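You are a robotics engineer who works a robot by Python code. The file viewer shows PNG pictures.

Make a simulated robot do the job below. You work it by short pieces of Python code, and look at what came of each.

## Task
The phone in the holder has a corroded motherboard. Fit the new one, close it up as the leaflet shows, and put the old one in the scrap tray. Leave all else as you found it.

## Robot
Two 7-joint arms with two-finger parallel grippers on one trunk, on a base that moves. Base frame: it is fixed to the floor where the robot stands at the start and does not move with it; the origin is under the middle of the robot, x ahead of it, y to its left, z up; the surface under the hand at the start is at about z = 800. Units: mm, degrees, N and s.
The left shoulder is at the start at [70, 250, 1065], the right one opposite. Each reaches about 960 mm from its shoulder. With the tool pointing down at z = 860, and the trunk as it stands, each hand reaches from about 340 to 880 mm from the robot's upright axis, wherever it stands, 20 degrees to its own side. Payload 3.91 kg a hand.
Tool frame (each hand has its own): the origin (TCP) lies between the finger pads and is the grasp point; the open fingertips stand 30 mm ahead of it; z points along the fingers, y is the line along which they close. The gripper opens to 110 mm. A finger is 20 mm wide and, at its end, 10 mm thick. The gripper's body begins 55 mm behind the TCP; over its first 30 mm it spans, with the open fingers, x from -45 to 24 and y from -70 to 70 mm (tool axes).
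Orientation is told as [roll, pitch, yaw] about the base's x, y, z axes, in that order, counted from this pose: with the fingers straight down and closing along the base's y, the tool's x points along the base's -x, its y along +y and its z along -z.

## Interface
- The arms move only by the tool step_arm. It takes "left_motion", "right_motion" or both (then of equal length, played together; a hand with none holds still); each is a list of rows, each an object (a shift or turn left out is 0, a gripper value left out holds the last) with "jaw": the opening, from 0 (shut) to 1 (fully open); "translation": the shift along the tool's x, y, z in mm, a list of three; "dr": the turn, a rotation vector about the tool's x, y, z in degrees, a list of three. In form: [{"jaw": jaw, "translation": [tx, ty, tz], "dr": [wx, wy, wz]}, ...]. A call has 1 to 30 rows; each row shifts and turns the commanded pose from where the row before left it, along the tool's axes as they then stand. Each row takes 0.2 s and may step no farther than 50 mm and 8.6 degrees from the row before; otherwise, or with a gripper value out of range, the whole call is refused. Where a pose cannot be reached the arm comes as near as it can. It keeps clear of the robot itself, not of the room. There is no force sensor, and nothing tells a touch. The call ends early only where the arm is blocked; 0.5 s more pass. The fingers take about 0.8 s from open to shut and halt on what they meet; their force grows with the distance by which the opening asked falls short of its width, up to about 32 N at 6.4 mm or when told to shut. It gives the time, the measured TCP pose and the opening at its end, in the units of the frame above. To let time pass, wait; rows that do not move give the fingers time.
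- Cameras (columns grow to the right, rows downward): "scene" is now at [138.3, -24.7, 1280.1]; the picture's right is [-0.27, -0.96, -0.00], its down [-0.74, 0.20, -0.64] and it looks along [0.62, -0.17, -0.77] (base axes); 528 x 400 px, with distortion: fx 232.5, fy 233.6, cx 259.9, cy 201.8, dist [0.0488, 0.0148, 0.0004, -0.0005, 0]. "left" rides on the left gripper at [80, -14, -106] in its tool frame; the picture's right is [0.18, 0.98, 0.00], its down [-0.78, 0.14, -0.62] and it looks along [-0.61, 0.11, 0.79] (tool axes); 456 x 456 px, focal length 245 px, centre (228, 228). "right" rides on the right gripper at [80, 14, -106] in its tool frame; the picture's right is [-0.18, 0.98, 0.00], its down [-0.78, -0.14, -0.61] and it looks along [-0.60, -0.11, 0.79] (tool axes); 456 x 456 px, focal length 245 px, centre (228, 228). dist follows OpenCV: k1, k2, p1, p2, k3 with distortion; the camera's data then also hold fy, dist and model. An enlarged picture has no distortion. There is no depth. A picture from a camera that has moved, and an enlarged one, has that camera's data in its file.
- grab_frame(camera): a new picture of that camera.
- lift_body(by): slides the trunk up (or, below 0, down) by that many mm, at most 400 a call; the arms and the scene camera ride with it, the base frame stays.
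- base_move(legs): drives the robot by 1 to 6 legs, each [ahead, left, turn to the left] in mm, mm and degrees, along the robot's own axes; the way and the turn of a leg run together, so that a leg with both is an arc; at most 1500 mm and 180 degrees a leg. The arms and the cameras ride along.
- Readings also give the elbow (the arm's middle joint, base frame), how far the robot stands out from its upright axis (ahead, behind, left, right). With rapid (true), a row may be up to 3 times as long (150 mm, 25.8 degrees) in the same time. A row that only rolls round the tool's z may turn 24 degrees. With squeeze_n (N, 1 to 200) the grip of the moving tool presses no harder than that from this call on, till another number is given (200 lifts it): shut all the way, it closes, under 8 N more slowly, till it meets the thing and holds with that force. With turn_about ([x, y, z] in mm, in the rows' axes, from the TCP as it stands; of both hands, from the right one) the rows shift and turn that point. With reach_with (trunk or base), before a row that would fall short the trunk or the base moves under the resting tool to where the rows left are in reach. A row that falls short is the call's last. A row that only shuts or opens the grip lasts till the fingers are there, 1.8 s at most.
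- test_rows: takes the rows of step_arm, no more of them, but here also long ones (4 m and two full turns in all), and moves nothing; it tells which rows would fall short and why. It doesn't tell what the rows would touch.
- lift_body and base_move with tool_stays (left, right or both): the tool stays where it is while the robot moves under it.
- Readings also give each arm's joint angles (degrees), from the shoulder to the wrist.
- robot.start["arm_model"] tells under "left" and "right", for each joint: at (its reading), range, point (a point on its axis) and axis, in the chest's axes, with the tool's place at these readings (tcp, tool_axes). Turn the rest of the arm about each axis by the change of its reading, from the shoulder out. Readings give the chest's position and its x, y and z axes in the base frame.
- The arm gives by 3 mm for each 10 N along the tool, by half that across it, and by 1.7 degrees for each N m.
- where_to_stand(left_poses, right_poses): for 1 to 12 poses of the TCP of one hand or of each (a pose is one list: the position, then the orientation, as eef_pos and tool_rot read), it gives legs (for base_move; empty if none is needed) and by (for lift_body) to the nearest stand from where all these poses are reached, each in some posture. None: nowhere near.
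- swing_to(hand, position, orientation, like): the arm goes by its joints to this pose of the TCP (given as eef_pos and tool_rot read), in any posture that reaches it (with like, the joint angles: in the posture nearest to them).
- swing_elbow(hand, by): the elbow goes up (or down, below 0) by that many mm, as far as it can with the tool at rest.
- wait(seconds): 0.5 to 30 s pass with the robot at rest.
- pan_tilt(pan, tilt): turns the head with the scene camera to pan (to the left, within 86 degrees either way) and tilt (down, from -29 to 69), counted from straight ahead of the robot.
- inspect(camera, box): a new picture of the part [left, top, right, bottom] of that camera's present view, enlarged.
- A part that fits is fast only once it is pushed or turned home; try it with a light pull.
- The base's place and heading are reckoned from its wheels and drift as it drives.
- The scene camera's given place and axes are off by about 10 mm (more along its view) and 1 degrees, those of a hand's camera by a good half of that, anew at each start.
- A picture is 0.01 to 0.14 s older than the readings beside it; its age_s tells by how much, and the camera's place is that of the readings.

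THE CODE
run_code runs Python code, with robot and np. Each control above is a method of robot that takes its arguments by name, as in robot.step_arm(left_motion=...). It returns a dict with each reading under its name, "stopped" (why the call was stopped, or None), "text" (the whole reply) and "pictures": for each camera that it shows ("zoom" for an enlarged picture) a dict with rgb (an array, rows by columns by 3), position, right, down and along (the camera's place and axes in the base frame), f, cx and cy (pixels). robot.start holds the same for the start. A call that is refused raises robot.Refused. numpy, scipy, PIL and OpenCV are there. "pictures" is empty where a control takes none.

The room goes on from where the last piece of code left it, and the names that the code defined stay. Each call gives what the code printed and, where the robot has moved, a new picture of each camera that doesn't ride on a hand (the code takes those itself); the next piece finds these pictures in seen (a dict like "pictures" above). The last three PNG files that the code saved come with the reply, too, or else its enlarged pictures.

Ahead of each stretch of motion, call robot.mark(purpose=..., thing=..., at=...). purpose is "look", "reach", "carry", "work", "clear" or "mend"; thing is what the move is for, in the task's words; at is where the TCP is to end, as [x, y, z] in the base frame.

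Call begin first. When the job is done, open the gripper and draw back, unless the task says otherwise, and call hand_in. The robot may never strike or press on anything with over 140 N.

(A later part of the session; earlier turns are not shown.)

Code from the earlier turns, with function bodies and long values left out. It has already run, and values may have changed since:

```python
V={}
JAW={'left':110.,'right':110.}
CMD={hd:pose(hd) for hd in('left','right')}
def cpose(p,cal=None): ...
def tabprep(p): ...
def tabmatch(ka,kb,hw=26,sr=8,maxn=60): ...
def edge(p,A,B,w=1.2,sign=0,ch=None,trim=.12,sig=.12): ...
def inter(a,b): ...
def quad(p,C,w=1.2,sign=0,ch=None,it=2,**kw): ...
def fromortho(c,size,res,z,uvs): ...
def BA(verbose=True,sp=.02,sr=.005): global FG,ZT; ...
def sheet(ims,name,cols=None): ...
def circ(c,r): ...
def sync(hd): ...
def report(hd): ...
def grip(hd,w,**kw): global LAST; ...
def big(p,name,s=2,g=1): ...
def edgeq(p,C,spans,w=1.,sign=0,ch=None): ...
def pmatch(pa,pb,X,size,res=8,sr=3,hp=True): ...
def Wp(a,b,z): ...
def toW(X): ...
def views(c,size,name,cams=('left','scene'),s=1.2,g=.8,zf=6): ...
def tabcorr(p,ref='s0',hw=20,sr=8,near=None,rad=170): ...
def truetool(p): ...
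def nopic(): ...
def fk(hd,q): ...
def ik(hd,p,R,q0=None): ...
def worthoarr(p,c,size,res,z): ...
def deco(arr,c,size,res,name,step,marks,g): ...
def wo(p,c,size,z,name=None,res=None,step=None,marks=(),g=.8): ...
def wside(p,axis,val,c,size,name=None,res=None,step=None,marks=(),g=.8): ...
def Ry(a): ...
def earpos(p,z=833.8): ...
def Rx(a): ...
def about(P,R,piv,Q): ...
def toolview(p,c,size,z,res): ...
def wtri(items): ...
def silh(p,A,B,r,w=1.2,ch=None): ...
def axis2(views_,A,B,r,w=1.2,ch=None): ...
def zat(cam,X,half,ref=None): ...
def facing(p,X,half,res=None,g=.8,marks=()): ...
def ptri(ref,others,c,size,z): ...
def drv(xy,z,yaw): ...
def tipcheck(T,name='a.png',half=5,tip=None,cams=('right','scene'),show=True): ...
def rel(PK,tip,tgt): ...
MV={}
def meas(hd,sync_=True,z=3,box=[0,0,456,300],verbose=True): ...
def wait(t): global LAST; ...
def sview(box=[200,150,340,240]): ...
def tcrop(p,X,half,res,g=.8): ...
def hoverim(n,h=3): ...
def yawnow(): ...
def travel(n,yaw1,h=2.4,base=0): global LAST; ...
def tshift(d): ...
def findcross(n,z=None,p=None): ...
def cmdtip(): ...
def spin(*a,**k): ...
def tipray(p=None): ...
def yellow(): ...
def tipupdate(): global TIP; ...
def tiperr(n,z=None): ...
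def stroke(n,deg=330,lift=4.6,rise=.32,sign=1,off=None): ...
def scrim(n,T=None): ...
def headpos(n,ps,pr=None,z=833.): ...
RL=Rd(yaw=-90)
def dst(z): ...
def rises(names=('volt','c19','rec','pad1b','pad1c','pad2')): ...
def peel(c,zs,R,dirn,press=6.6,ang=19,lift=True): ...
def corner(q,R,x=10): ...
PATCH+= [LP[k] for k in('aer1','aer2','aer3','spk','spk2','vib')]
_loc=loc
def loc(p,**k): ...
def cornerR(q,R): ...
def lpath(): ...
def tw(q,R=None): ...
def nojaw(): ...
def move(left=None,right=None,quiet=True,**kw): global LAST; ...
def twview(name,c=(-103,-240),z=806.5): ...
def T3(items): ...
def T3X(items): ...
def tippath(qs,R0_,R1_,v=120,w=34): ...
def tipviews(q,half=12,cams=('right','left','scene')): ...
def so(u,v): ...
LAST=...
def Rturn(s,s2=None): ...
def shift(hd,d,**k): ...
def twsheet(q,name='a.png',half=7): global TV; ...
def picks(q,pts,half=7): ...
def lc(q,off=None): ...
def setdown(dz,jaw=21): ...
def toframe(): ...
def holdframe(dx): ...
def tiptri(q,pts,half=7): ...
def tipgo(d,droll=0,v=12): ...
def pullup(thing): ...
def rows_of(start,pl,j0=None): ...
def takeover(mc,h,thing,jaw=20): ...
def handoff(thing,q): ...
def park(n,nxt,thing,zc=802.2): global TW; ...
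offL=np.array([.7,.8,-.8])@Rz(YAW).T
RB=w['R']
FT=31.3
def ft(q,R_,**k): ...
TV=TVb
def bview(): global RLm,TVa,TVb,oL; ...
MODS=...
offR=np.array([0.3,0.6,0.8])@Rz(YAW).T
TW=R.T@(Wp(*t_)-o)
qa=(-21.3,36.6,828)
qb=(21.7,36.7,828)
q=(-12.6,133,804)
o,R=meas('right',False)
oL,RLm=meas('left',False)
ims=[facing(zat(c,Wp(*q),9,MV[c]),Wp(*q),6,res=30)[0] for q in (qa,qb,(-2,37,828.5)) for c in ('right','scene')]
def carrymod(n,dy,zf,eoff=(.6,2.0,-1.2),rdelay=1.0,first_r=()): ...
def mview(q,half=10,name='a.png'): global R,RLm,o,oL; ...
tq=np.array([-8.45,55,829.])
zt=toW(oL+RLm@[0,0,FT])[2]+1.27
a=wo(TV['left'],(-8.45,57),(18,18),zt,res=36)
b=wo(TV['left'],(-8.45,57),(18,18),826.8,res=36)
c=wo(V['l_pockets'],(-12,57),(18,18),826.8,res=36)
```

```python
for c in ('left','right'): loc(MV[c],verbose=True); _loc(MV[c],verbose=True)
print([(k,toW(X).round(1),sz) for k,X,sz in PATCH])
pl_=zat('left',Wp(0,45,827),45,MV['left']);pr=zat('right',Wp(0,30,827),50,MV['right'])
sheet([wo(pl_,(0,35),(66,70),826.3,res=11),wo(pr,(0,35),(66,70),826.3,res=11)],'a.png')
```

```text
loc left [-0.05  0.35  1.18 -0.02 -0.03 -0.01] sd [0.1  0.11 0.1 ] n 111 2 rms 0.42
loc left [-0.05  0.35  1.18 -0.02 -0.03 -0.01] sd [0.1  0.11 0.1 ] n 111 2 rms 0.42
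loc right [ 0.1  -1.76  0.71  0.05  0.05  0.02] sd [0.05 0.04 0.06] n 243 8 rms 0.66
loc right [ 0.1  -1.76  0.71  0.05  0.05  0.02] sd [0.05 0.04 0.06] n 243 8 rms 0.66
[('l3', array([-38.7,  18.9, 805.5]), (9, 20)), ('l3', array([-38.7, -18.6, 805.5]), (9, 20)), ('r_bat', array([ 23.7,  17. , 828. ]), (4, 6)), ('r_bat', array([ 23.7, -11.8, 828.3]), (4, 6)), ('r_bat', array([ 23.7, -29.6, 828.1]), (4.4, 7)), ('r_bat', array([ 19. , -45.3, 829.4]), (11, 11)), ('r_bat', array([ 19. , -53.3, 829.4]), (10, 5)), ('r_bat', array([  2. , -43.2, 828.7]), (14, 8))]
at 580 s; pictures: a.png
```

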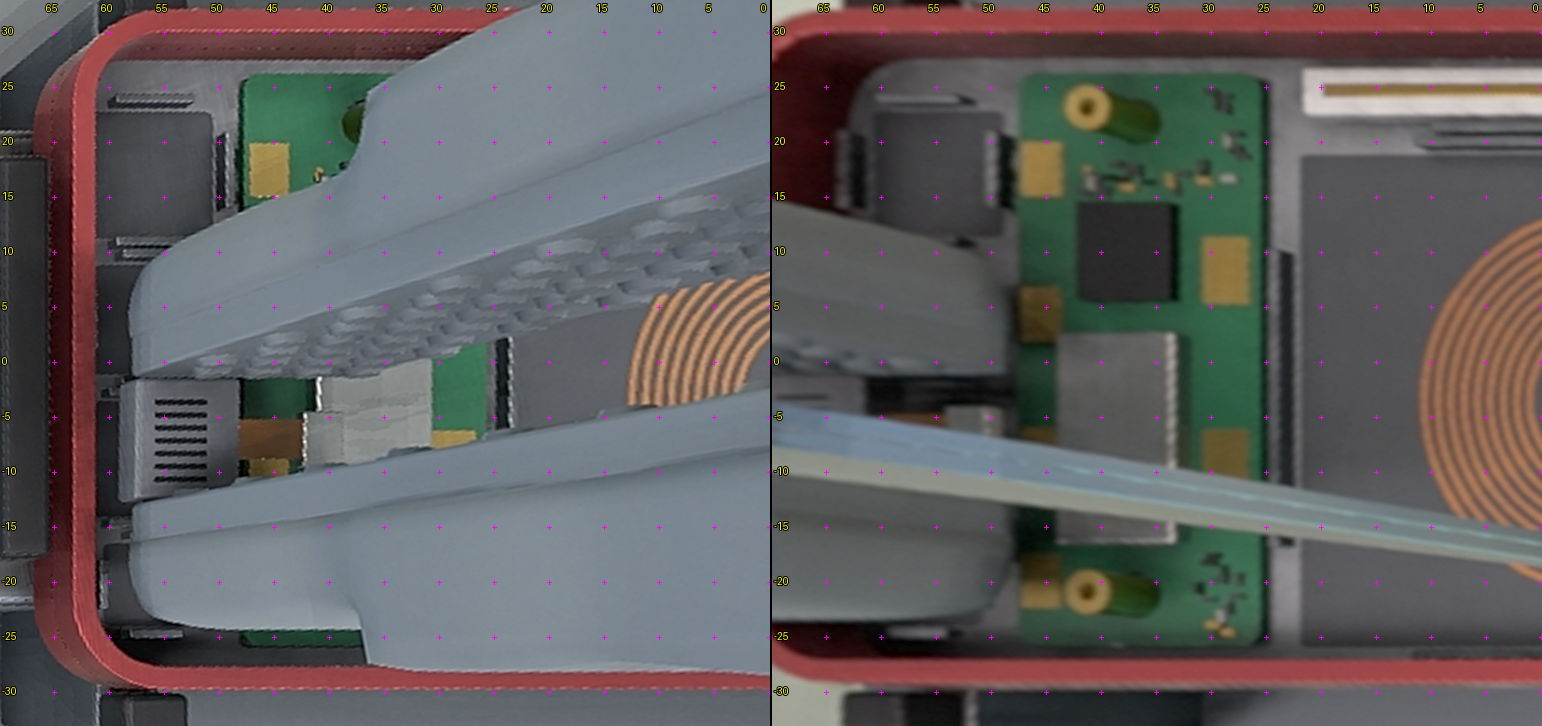

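```python
def modcheck(n,zt,name='a.png'):
    x,y=MODS[n]['s']
    sheet([wo(TV['left'],(x,57),(18,18),zt,res=32),wo(TV['left'],(x,57),(18,18),826.8,res=32),facing(TV['right'],Wp(x,52,828),9,res=32)[0]],name)
move(left=[shift('left',(-.45,.4,-.9),t=.2),shift('left',(-.45,.4,-2.1),t=.2)])
mview(tq,name='b.png');modcheck(3,toW(oL+RLm@[0,0,FT])[2]+2.3)
```

```text
L tips [ -8.3   52.29 828.77] 9.5 err [-0.06 -1.97  0.77] R tip [-22.37 -36.3  850.65]
at 581 s; pictures: scene, z.png, b.png, a.png
```

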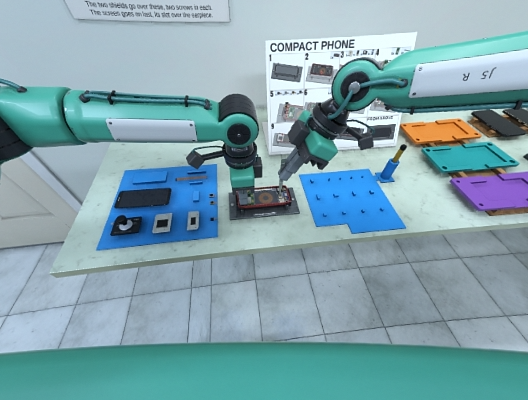

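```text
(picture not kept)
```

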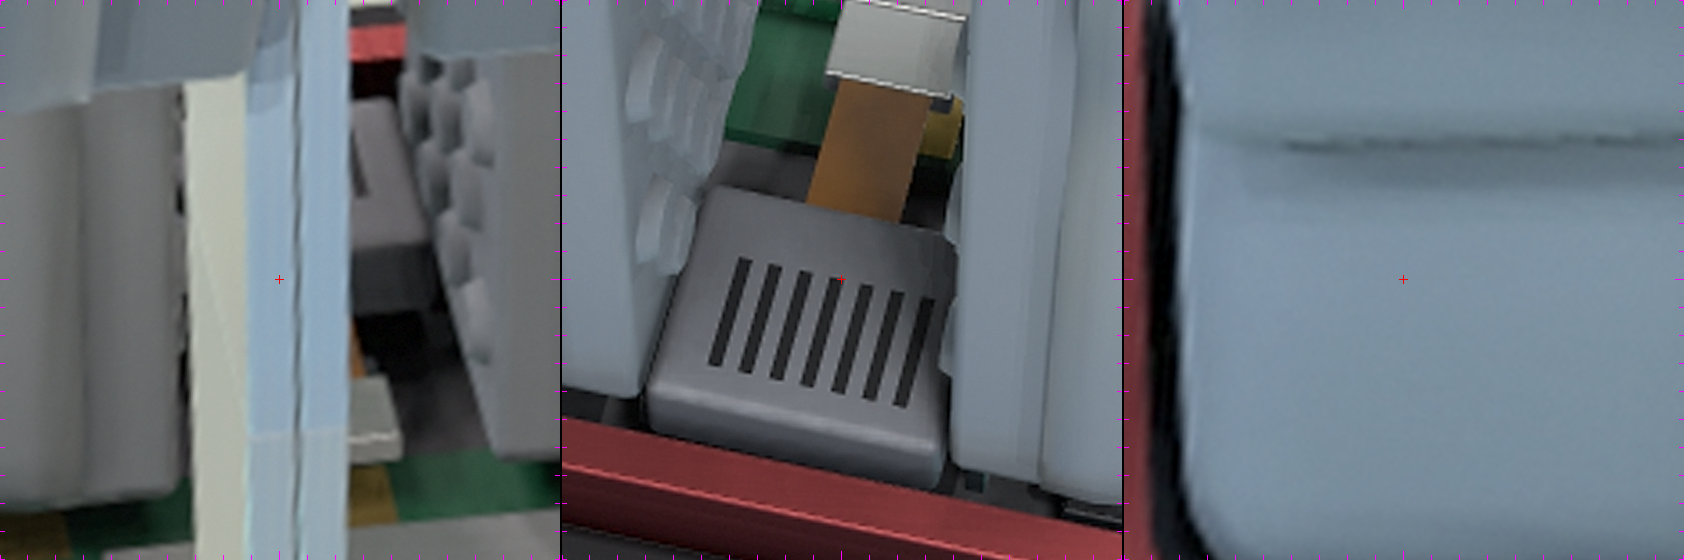

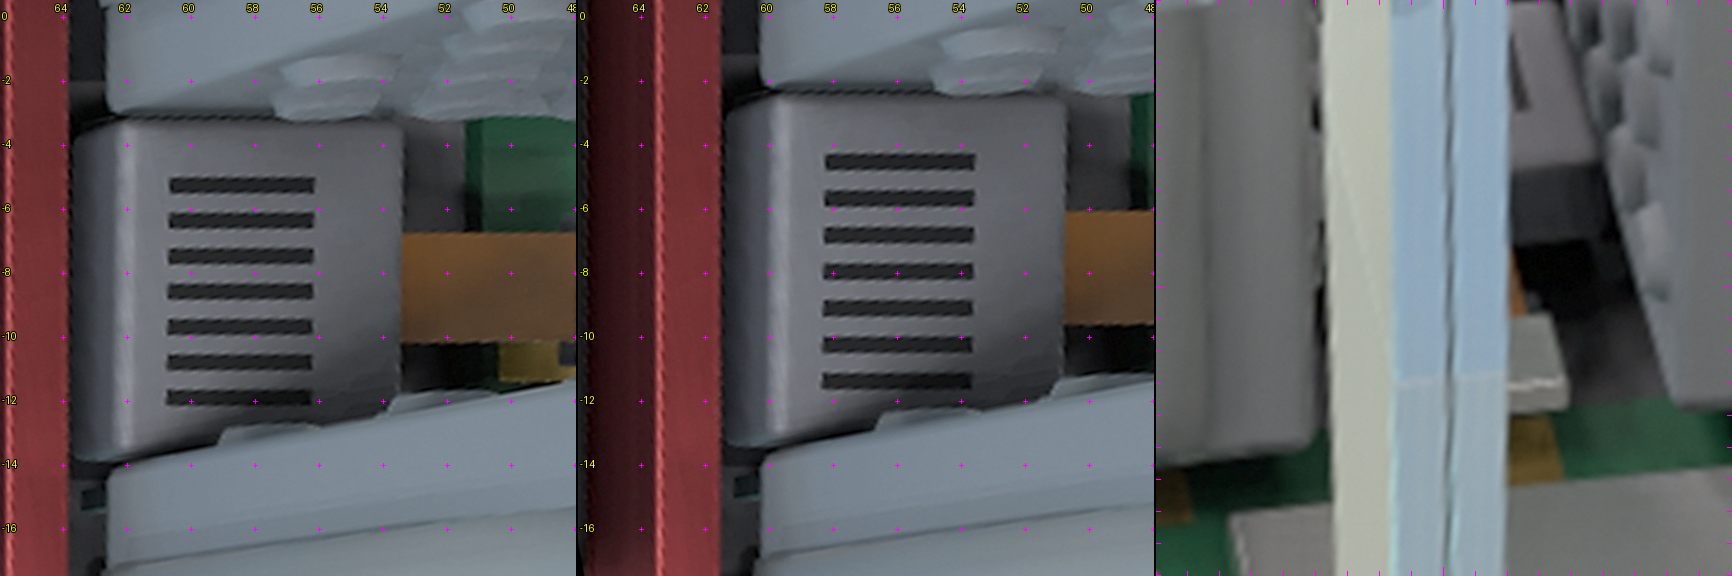

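```python
move(left=[shift('left',(0,0,-2.0),t=.4)])
mview(tq,name='b.png');modcheck(3,toW(oL+RLm@[0,0,FT])[2]+2.3)
```

```text
L tips [ -8.44  52.54 827.17] 9.5 err [-0.2  -1.73  1.17] R tip [-22.39 -36.3  850.61]
at 582 s; pictures: scene, z.png, b.png, a.png
```

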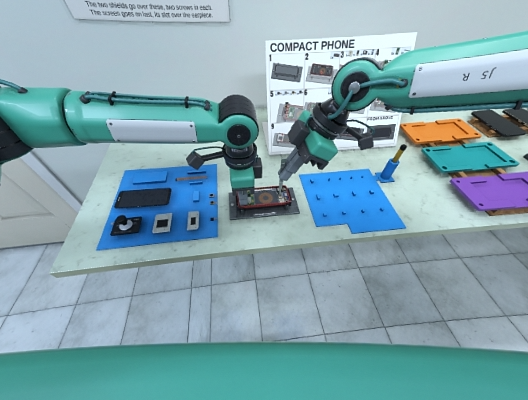

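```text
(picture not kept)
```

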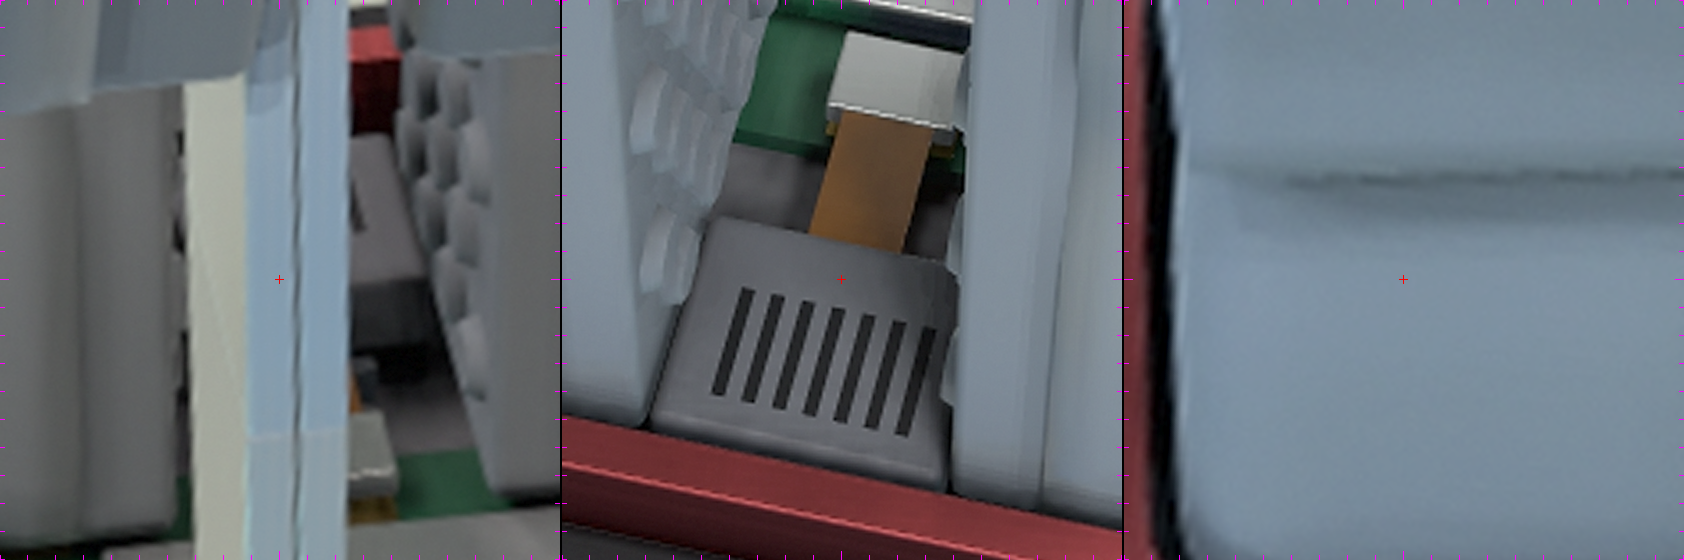

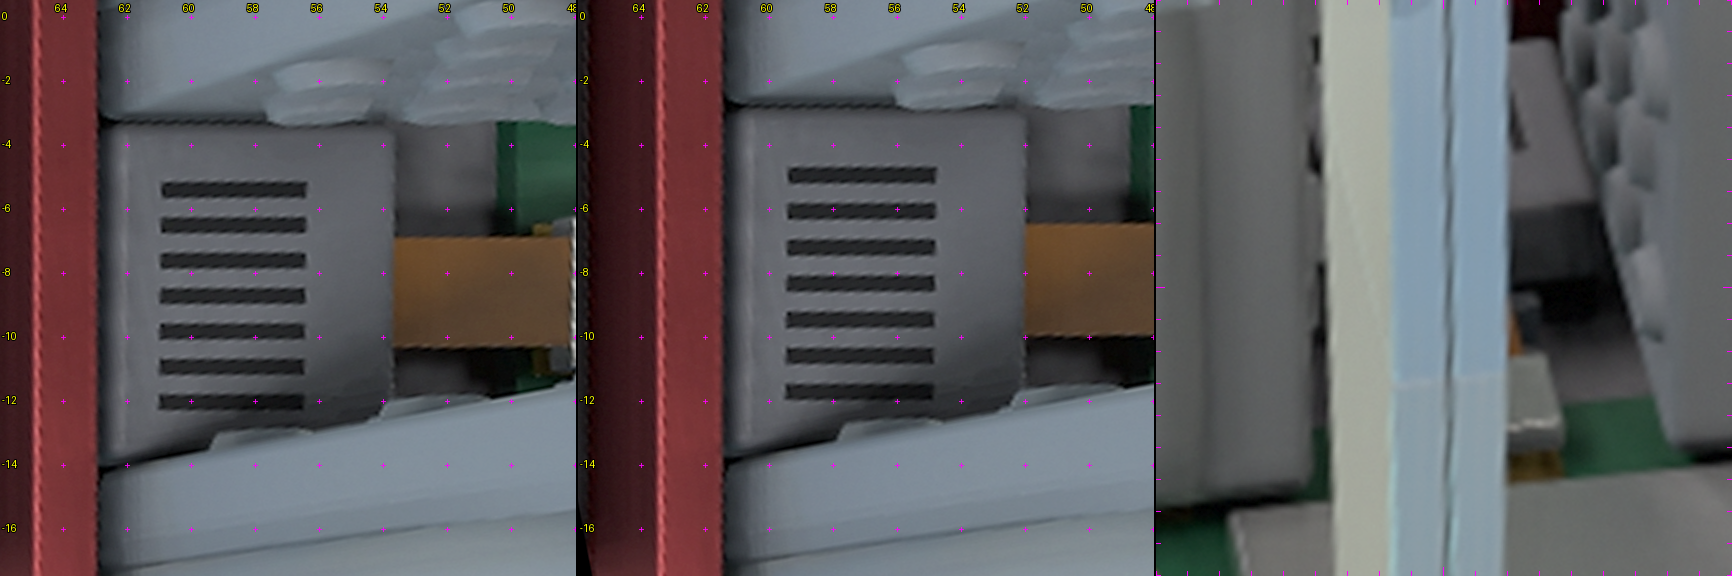

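```python
move(left=[shift('left',(0,-.35,-.4),t=.4)])
mview(tq,name='b.png');modcheck(3,toW(oL+RLm@[0,0,FT])[2]+2.3)
```

```text
L tips [ -8.5   52.06 826.57] 9.5 err [-0.26 -1.87  0.97] R tip [-22.37 -36.35 850.6 ]
at 582 s; pictures: scene, z.png, b.png, a.png
```

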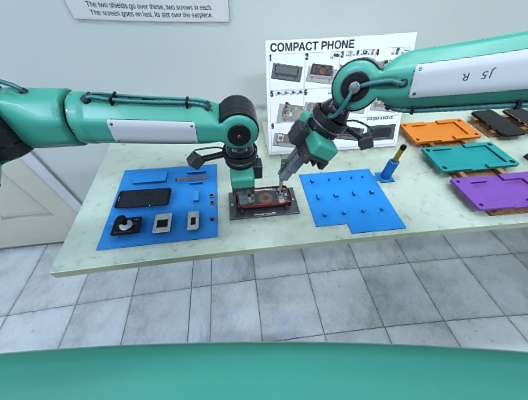

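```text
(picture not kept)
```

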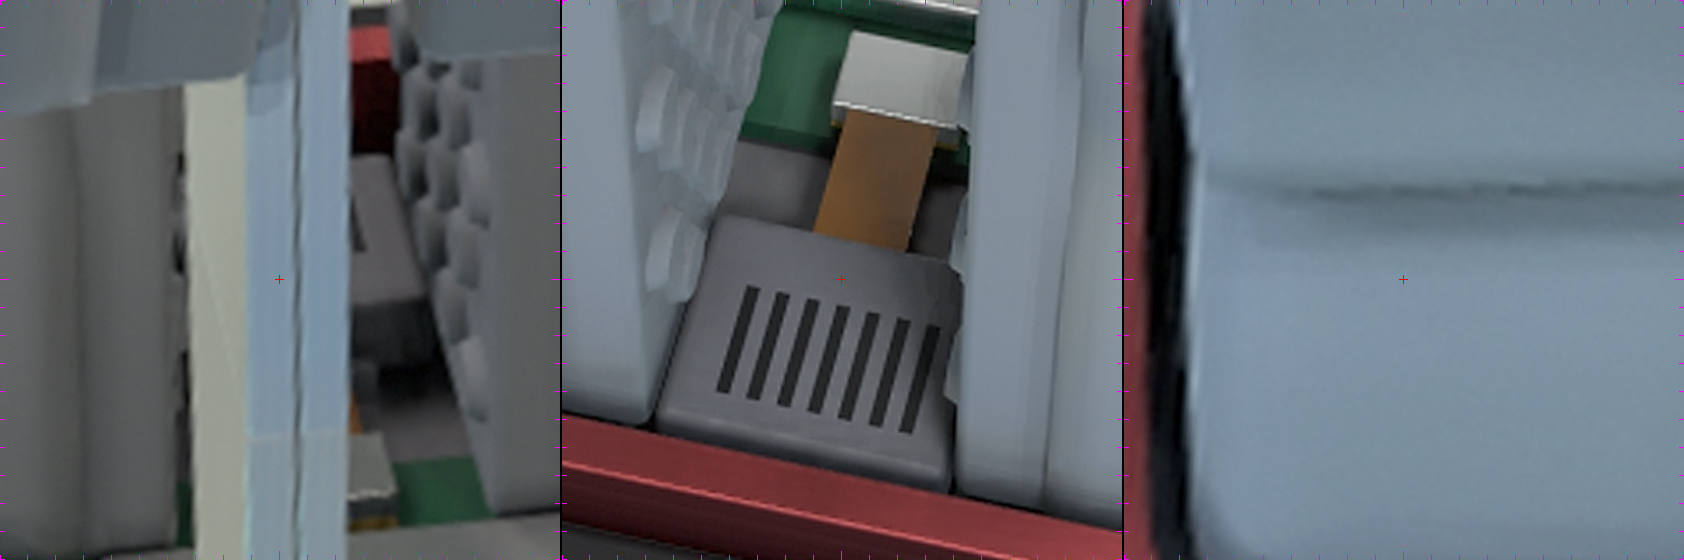

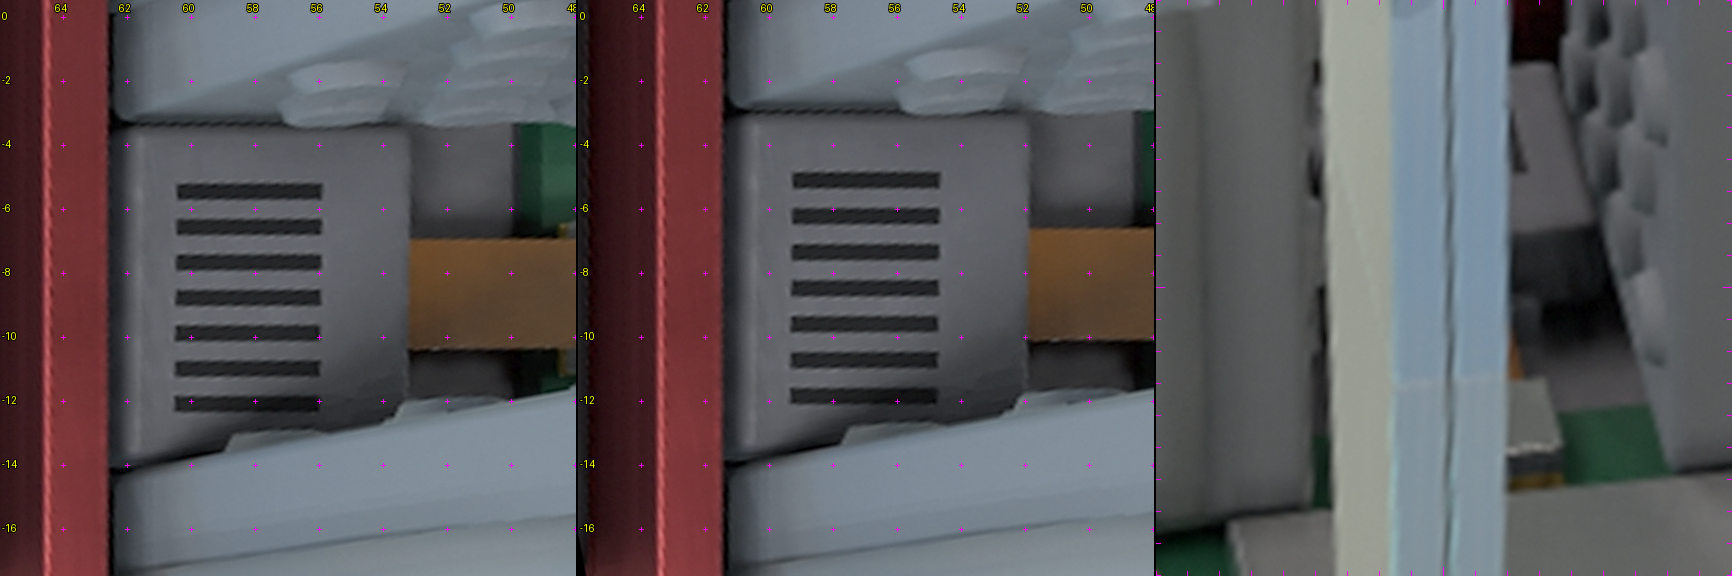

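```python
robot.mark(purpose='clear',thing='earpiece module',at=CMD['left'][0].tolist())
grip('left',14.5,squeeze_n=3)
pm0=zat('left',Wp(-8.45,54,828),14,MV['left'])
def fetch(n,pressxy,zt=832.5,jaw=None):
    m=MODS[n];g=(m['p'][0]+.2,m['p'][1]-5.6+1.4);c0=toW(CMD['left'][0]+RL@[0,0,FT]);j=jaw or JAW['left']
    wl=[dict(**shift('left',(0,0,15),v=40)),ft((c0[0]*.8+g[0]*.2,c0[1]+18,846),RL,v=90),ft((g[0],g[1]-10,838),RL,v=110,jaw=j),ft((*g,826),RL,v=70),ft((*g,809),RL,v=45)]
    wr=[dict(p=CMD['right'][0],t=1.3),dict(p=tw((pressxy[0],pressxy[1]-8,848),RB)['p']+offR,R=RB,v=110),dict(p=tw((*pressxy,842),RB)['p']+offR,v=50),dict(p=tw((*pressxy,zt),RB)['p']+offR,v=30)]
    robot.mark(purpose='reach',thing=m['nm'],at=wl[-1]['p'].tolist())
    move(left=wl,right=wr)
fetch(2,(-8.45,56))
oL,RLm=meas('left',False);print(toW(oL+RLm@[0,0,FT]),LAST['left_width'])
o,R=meas('right',False);print(toW(o+R@TW),LAST['right_width']);ps=sview([170,140,340,240])
m=MODS[2];pl_=zat('left',Wp(*m['p'],804),20,MV['left'])
nopic();tq=np.array([-8.45,54,829.]);twsheet(tq,half=11);sheet([wo(pl_,(m['p'][0],m['p'][1]-3),(30,30),805.5,res=20),big(pm0,None,1.3,.8)],'b.png')
```

```text
left at [ 507.08 -177.44  856.82] rpy [  0.12   0.04 -83.12] err [-1.69 -2.35 -0.08] [ 0.05 -0.11  0.18] | read-cam [ 0.98 -2.    1.12] w 14.6 q [91, 24, -94, 107, 89, -86, 1]
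meas left [ 14.96 128.46 841.22] err [ 0.06 -1.34  0.92] [-0.12 -0.03  0.13]
[ 14.97 128.4  809.92] 14.6
meas right [ -7.78  39.76 924.16] err [ 0.71 -0.21 -1.48] [-0.37  0.08  0.02]
[ -7.57  55.79 831.71] 1.7
at 586 s; pictures: scene, z.png, a.png, b.png
```

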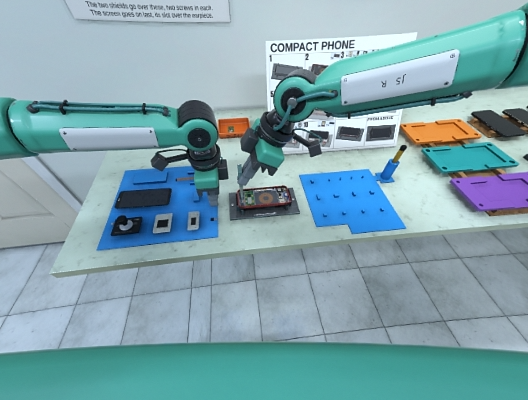

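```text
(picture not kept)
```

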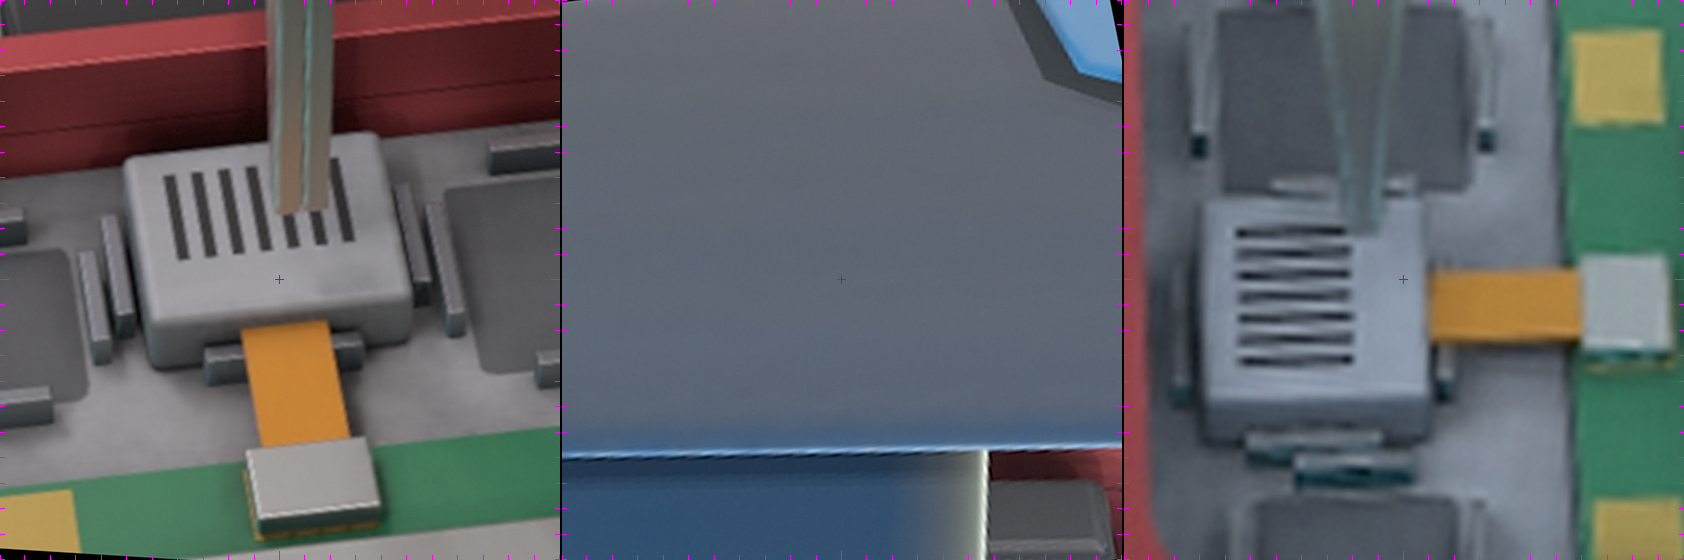

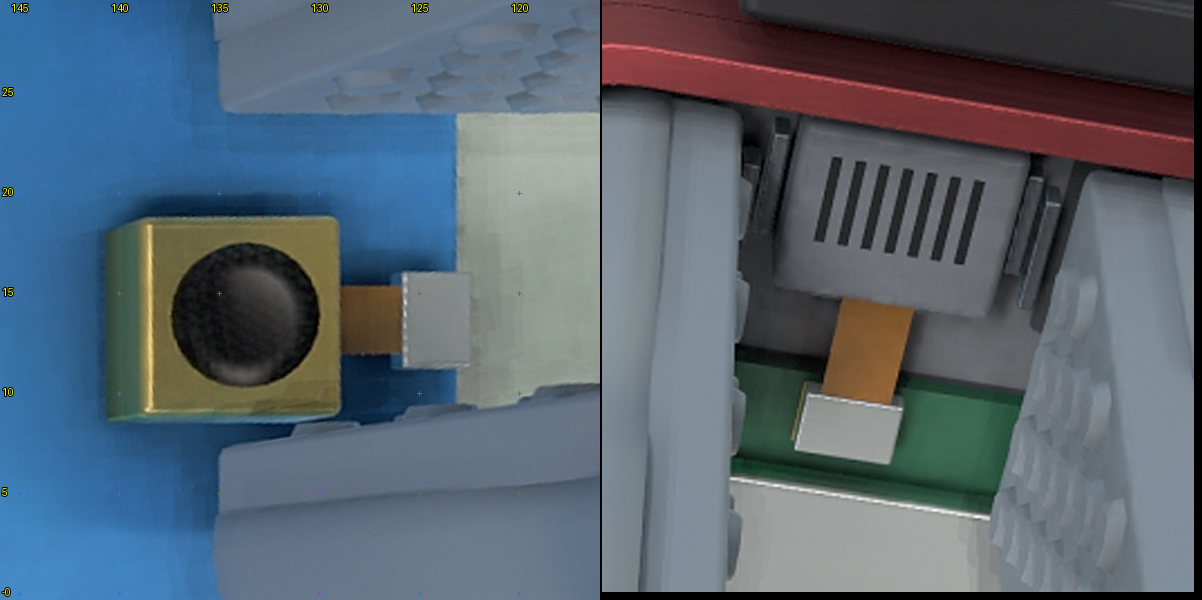

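```python
mview((-8.5,56.5,829.5),half=10,name='a.png')
print(offR,offL)
sheet([wo(MV['left'],(14,134),(16,16),804.9,res=24)],'b.png')
```

```text
L tips [ 14.96 128.39 809.9 ] 14.6 err [ 0.05 -1.35  0.9 ] R tip [ -7.53  55.85 831.65]
[0.23 0.63 0.8 ] [ 0.6   0.88 -0.8 ]
at 586 s; pictures: z.png, a.png, b.png
```

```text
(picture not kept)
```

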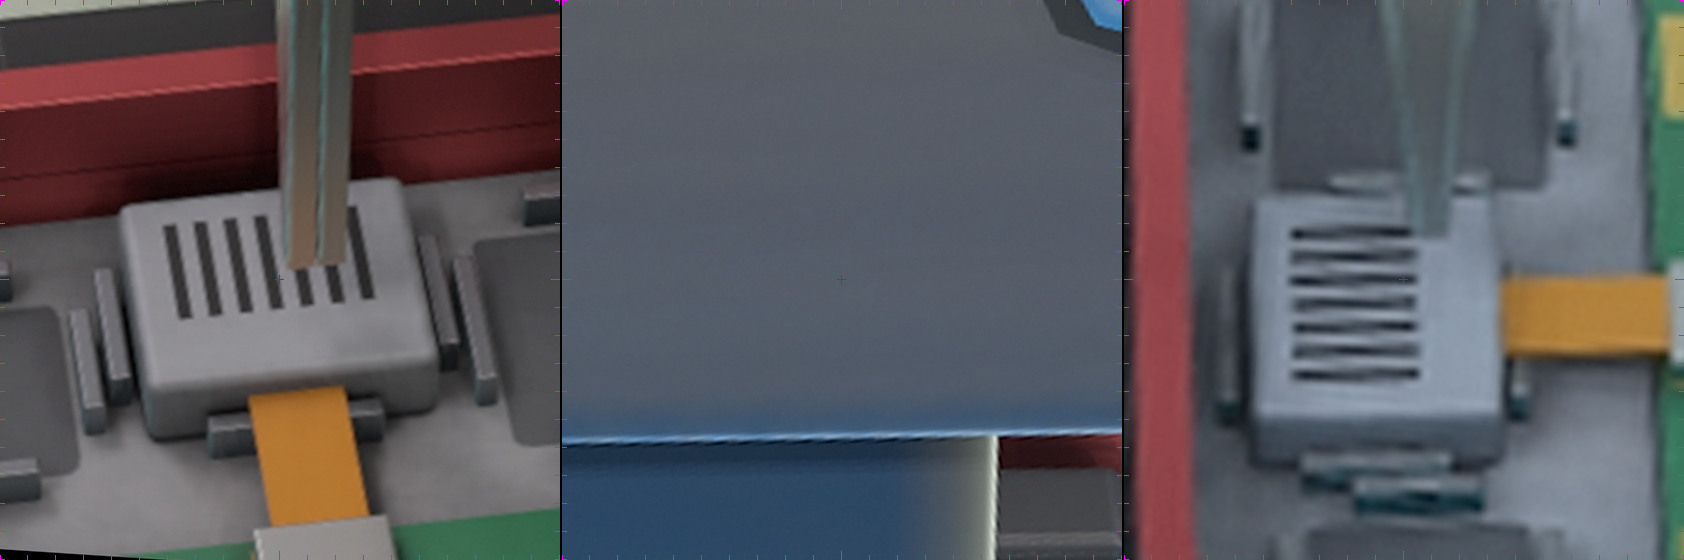

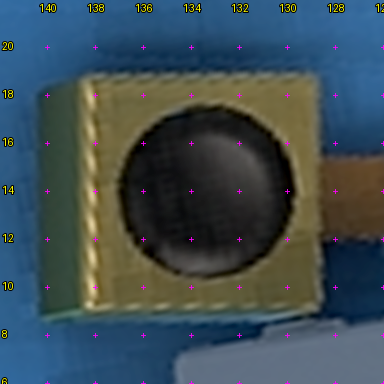

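```python
print(V['r_mod'].keys() if hasattr(V['r_mod'],'keys') else type(V['r_mod']))
pz=zat('right',Wp(-8.5,51,828),14,MV['right'])
sheet([facing(pz,Wp(-8.5,51,828),12,res=30)[0],facing(V['r_mod'],Wp(-8.5,51,828),12,res=30)[0]],'a.png')
sheet([wo(pz,(-8.5,52),(16,22),827.5,res=30),wo(V['r_mod'],(-8.5,52),(16,22),827.5,res=30)],'b.png')
print(toW(cpose(pz)[0]),toW(cpose(V['r_mod'])[0]))
```

```text
dict_keys(['position', 'right', 'down', 'along', 'f', 'cx', 'cy', 'age_s', 'rgb', 'cam', 'delta', '_R'])
[-27.04 -76.75 982.71] [  38.28   96.82 1021.65]
at 586 s; pictures: a.png, b.png
```

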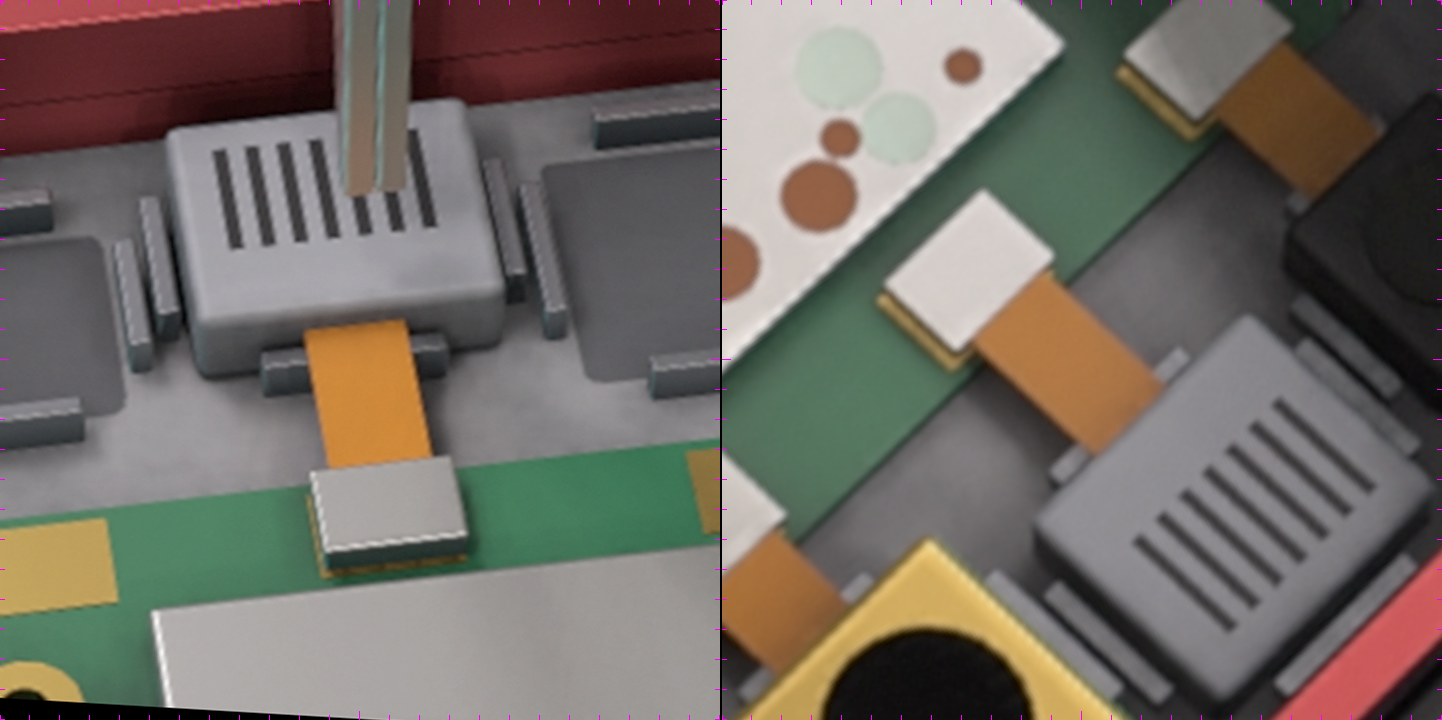

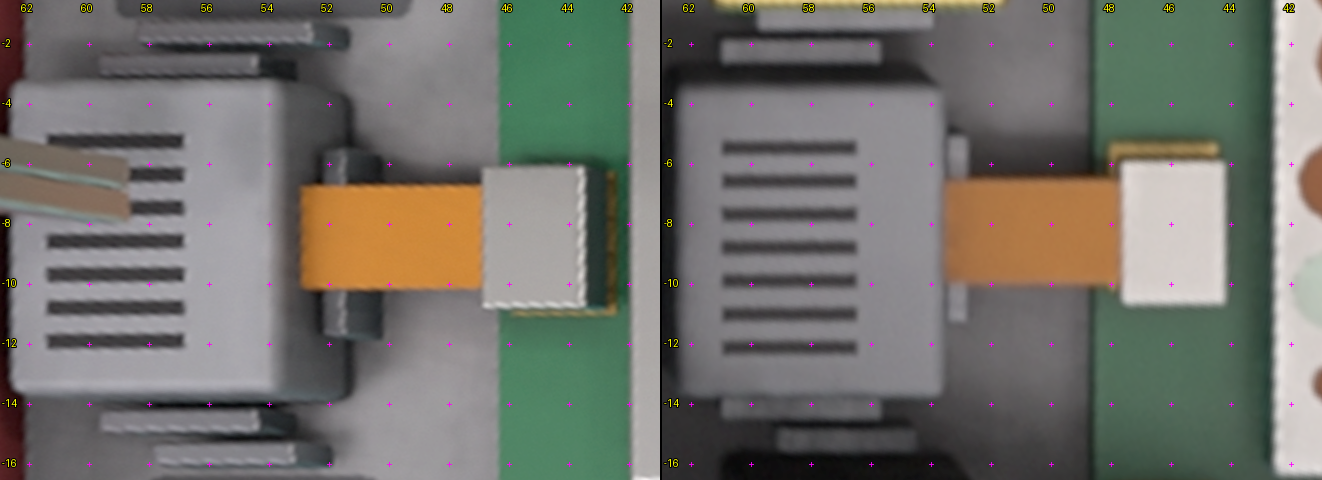

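```python
robot.mark(purpose='work',thing='earpiece module',at=shift('right',(0,0,-6.2))['p'].tolist())
move(right=[shift('right',(-.3,0,-2.5),v=20),shift('right',(-.3,0,-6.2),v=9)],left=[shift('left',(-1.0,0,-2),v=10),shift('left',(-1.0,0,-5.2),v=10)])
mview((-8.5,53,828.3),half=10,name='a.png')
sheet([wo(MV['left'],(14,134),(24,20),804.9,res=24)],'b.png')
```

```text
L tips [ 13.77 128.78 805.03] 14.6 err [-0.15 -0.99  1.23] R tip [ -8.4   56.41 828.12]
at 587 s; pictures: scene, z.png, a.png, b.png
```

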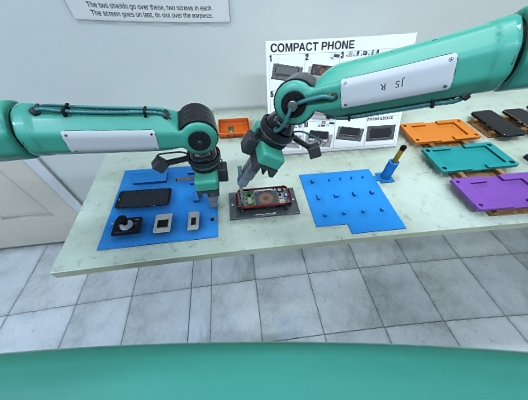

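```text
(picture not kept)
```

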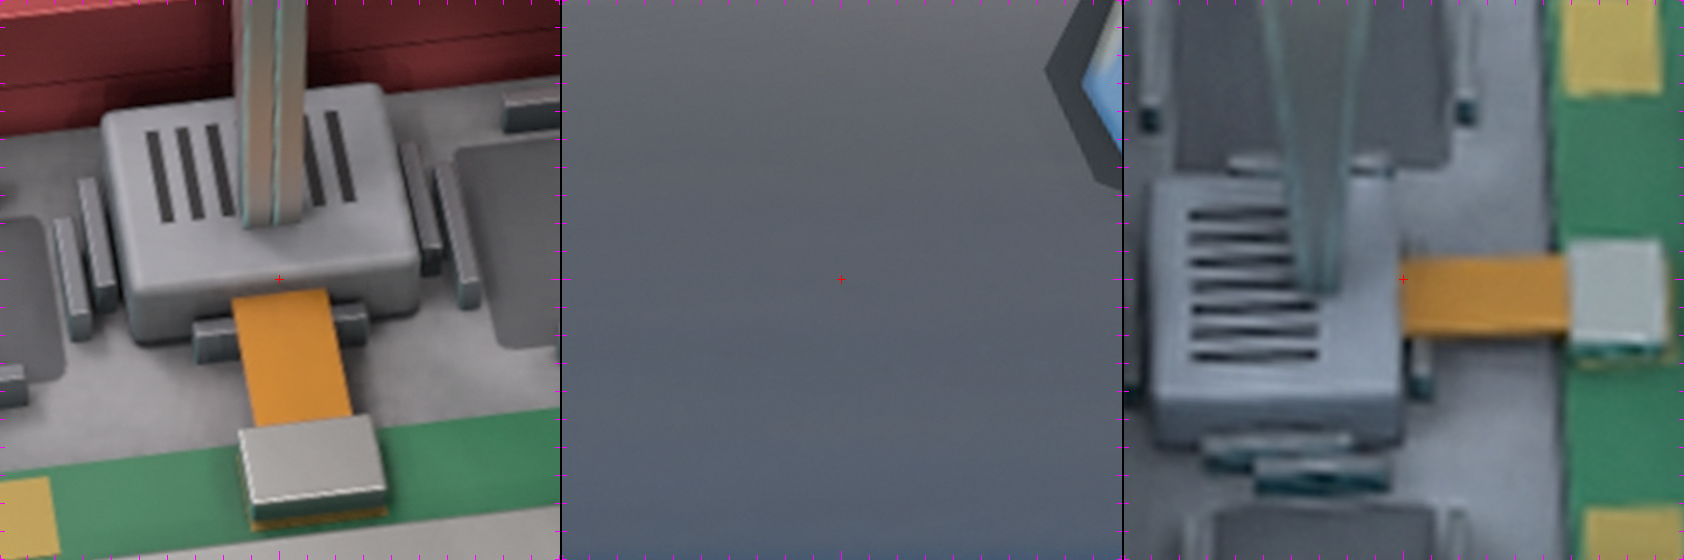

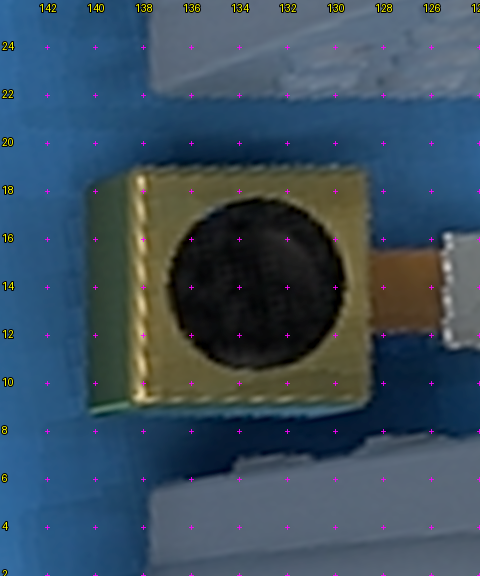

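```python
pz2=zat('right',Wp(-8.5,51,828),14,MV['right'])
sheet([facing(pz,Wp(-8.5,51,828),12,res=35)[0],facing(pz2,Wp(-8.5,51,828),12,res=35)[0]],'a.png')
print(toW(CMD['right'][0]+CMD['right'][1]@TW))
```

```text
[ -8.45  56.6  827.1 ]
at 587 s; pictures: a.png
```

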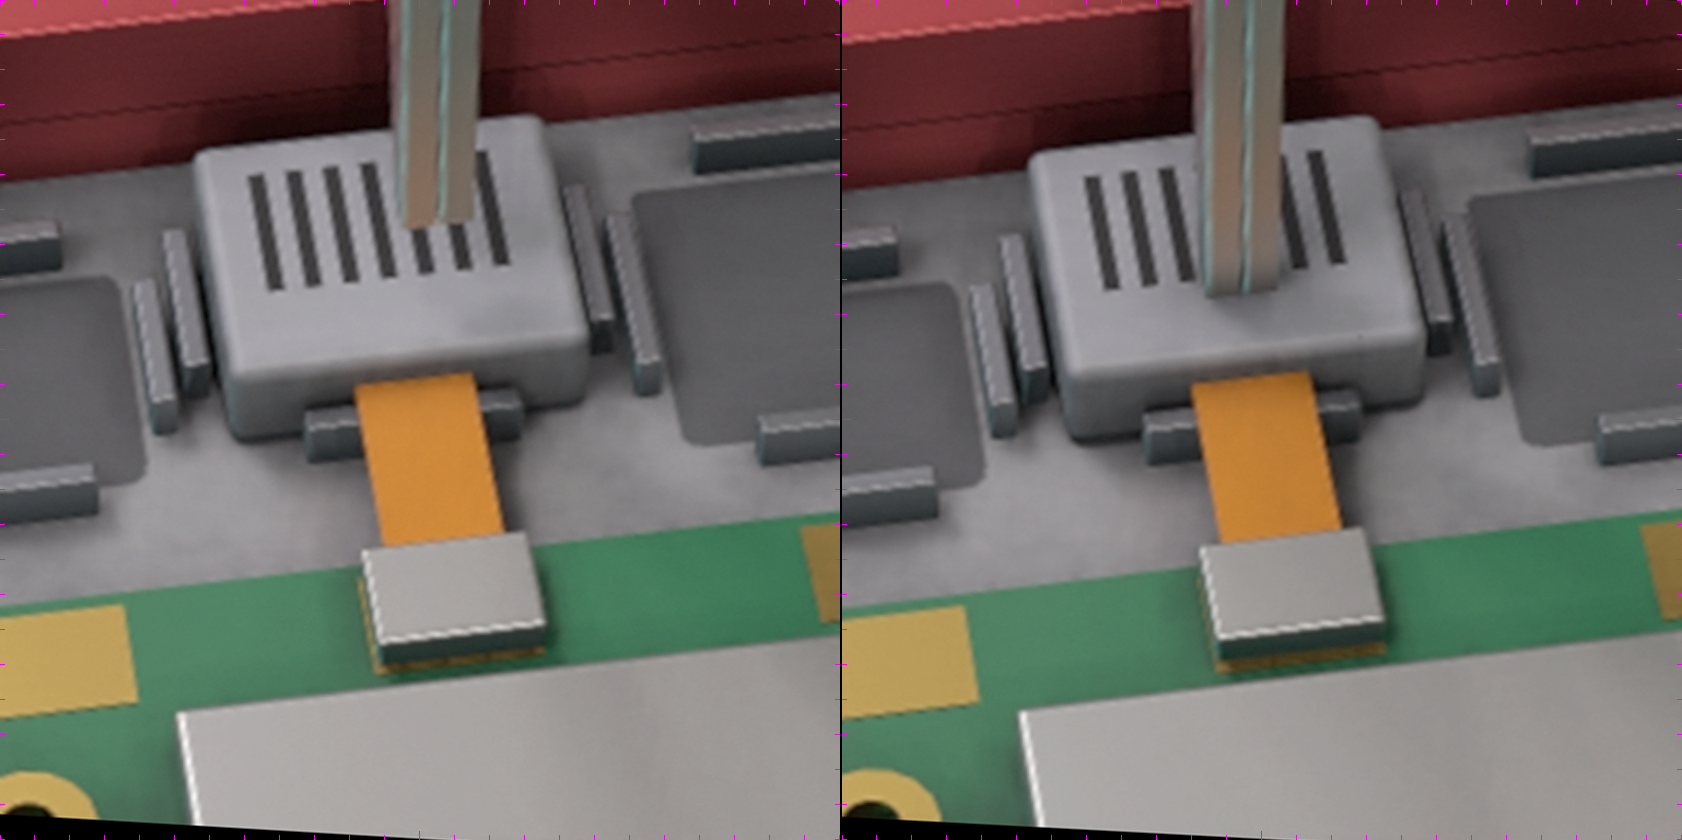

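```python
robot.mark(purpose='work',thing='earpiece connector',at=shift('right',(0,-11.6,-1))['p'].tolist())
move(right=[shift('right',(0,0,5.5),v=25),shift('right',(0,-11.6,5.5),v=35),shift('right',(0,-11.6,2.5),v=18),shift('right',(0,-11.6,-1.1),v=10)])
robot.mark(purpose='reach',thing='second camera module',at=CMD['left'][0].tolist())
grip('left',0,squeeze_n=6)
mview((-8.5,51,828),half=10,name='a.png')
sheet([wo(MV['left'],(14,134),(24,20),804.9,res=24)],'b.png')
```

```text
left at [520.01 -99.54 834.48] rpy [ -0.08  -0.04 -83.13] err [-1.95 -2.37 -0.62] [-0.05  0.07  0.17] | read-cam [ 0.44 -0.1   0.36] w 9.5 q [90, 34, -96, 110, 87, -84, -6]
L tips [ 13.49 128.87 805.01] 9.5 err [-0.38 -0.91  1.21] R tip [ -8.14  44.57 826.85]
at 589 s; pictures: scene, z.png, a.png, b.png
```

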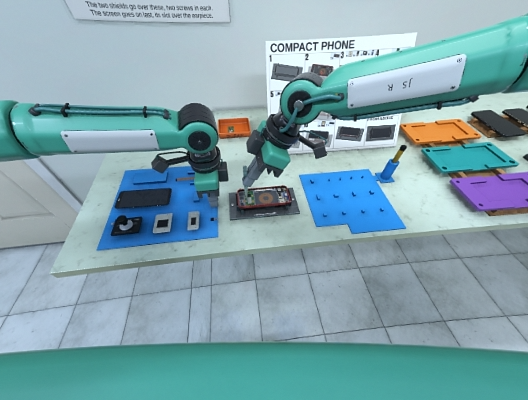

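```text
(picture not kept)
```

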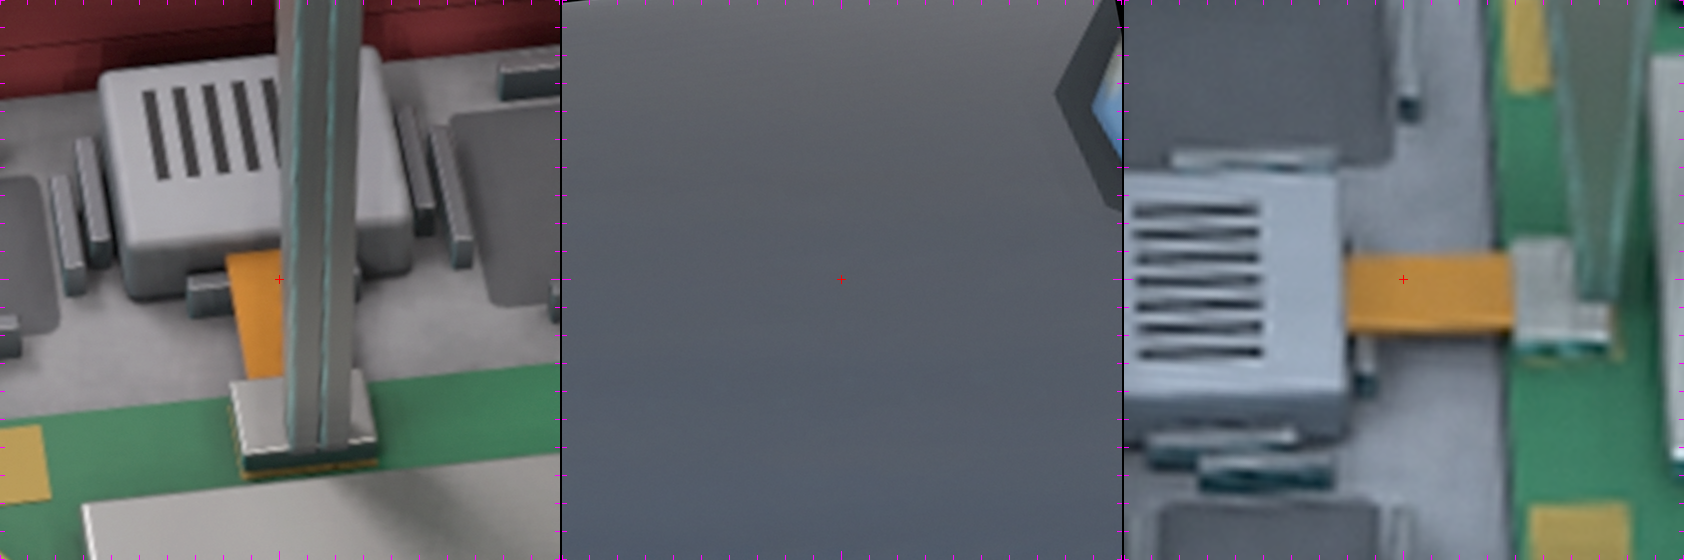

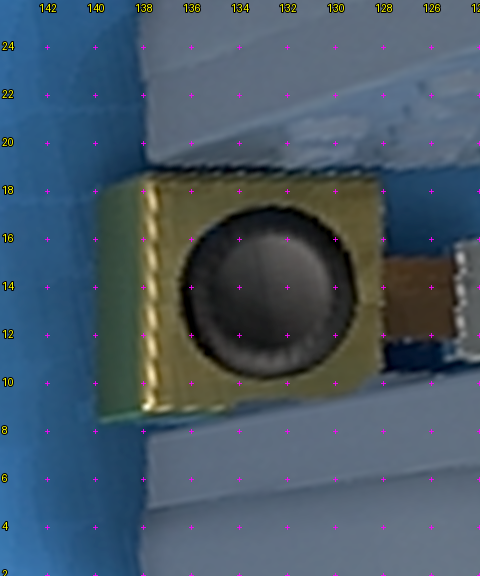

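```python
def carrymod(n,dy,zf,eoff=(.6,2.0,-1.2),first_r=(),sx=14):
    m=MODS[n];x,y=m['s'];g=np.array([x,y-dy,zf])+eoff;c0=toW(CMD['left'][0]+RL@[0,0,FT])
    wl=[shift('left',(0,0,14),v=35),ft((c0[0]*.8+g[0]*.2,c0[1]-14,843),RL,v=70),ft((g[0],g[1]+12,848),RL,v=90),ft((g[0],g[1],842),RL,v=50),ft(g,RL,v=20)]
    wr=list(first_r)+[dict(**tw((x+sx,-35,852),RB),v=130)]
    robot.mark(purpose='carry',thing=m['nm'],at=wl[-1]['p'].tolist())
    move(left=wl,right=wr)
MODS[2]['s']=(4.2,56.0)
carrymod(2,5.0,831.0,first_r=[shift('right',(0,0,12),v=40)])
mview((4.2,54,829),half=10,name='a.png')
modcheck(2,832.6,'b.png')
```

```text
L tips [  4.93  50.11 830.44] 9.5 err [ 0.16 -2.88  0.64] R tip [ 18.33 -36.54 851.45]
at 592 s; pictures: scene, z.png, a.png, b.png
```

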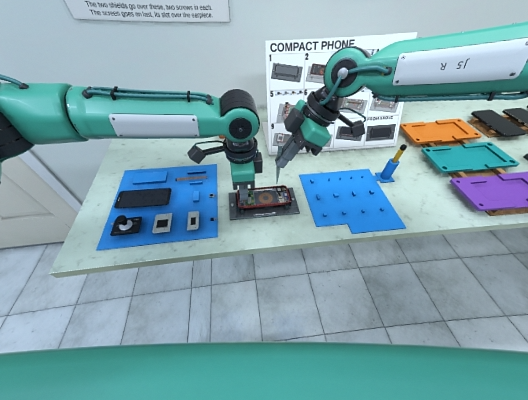

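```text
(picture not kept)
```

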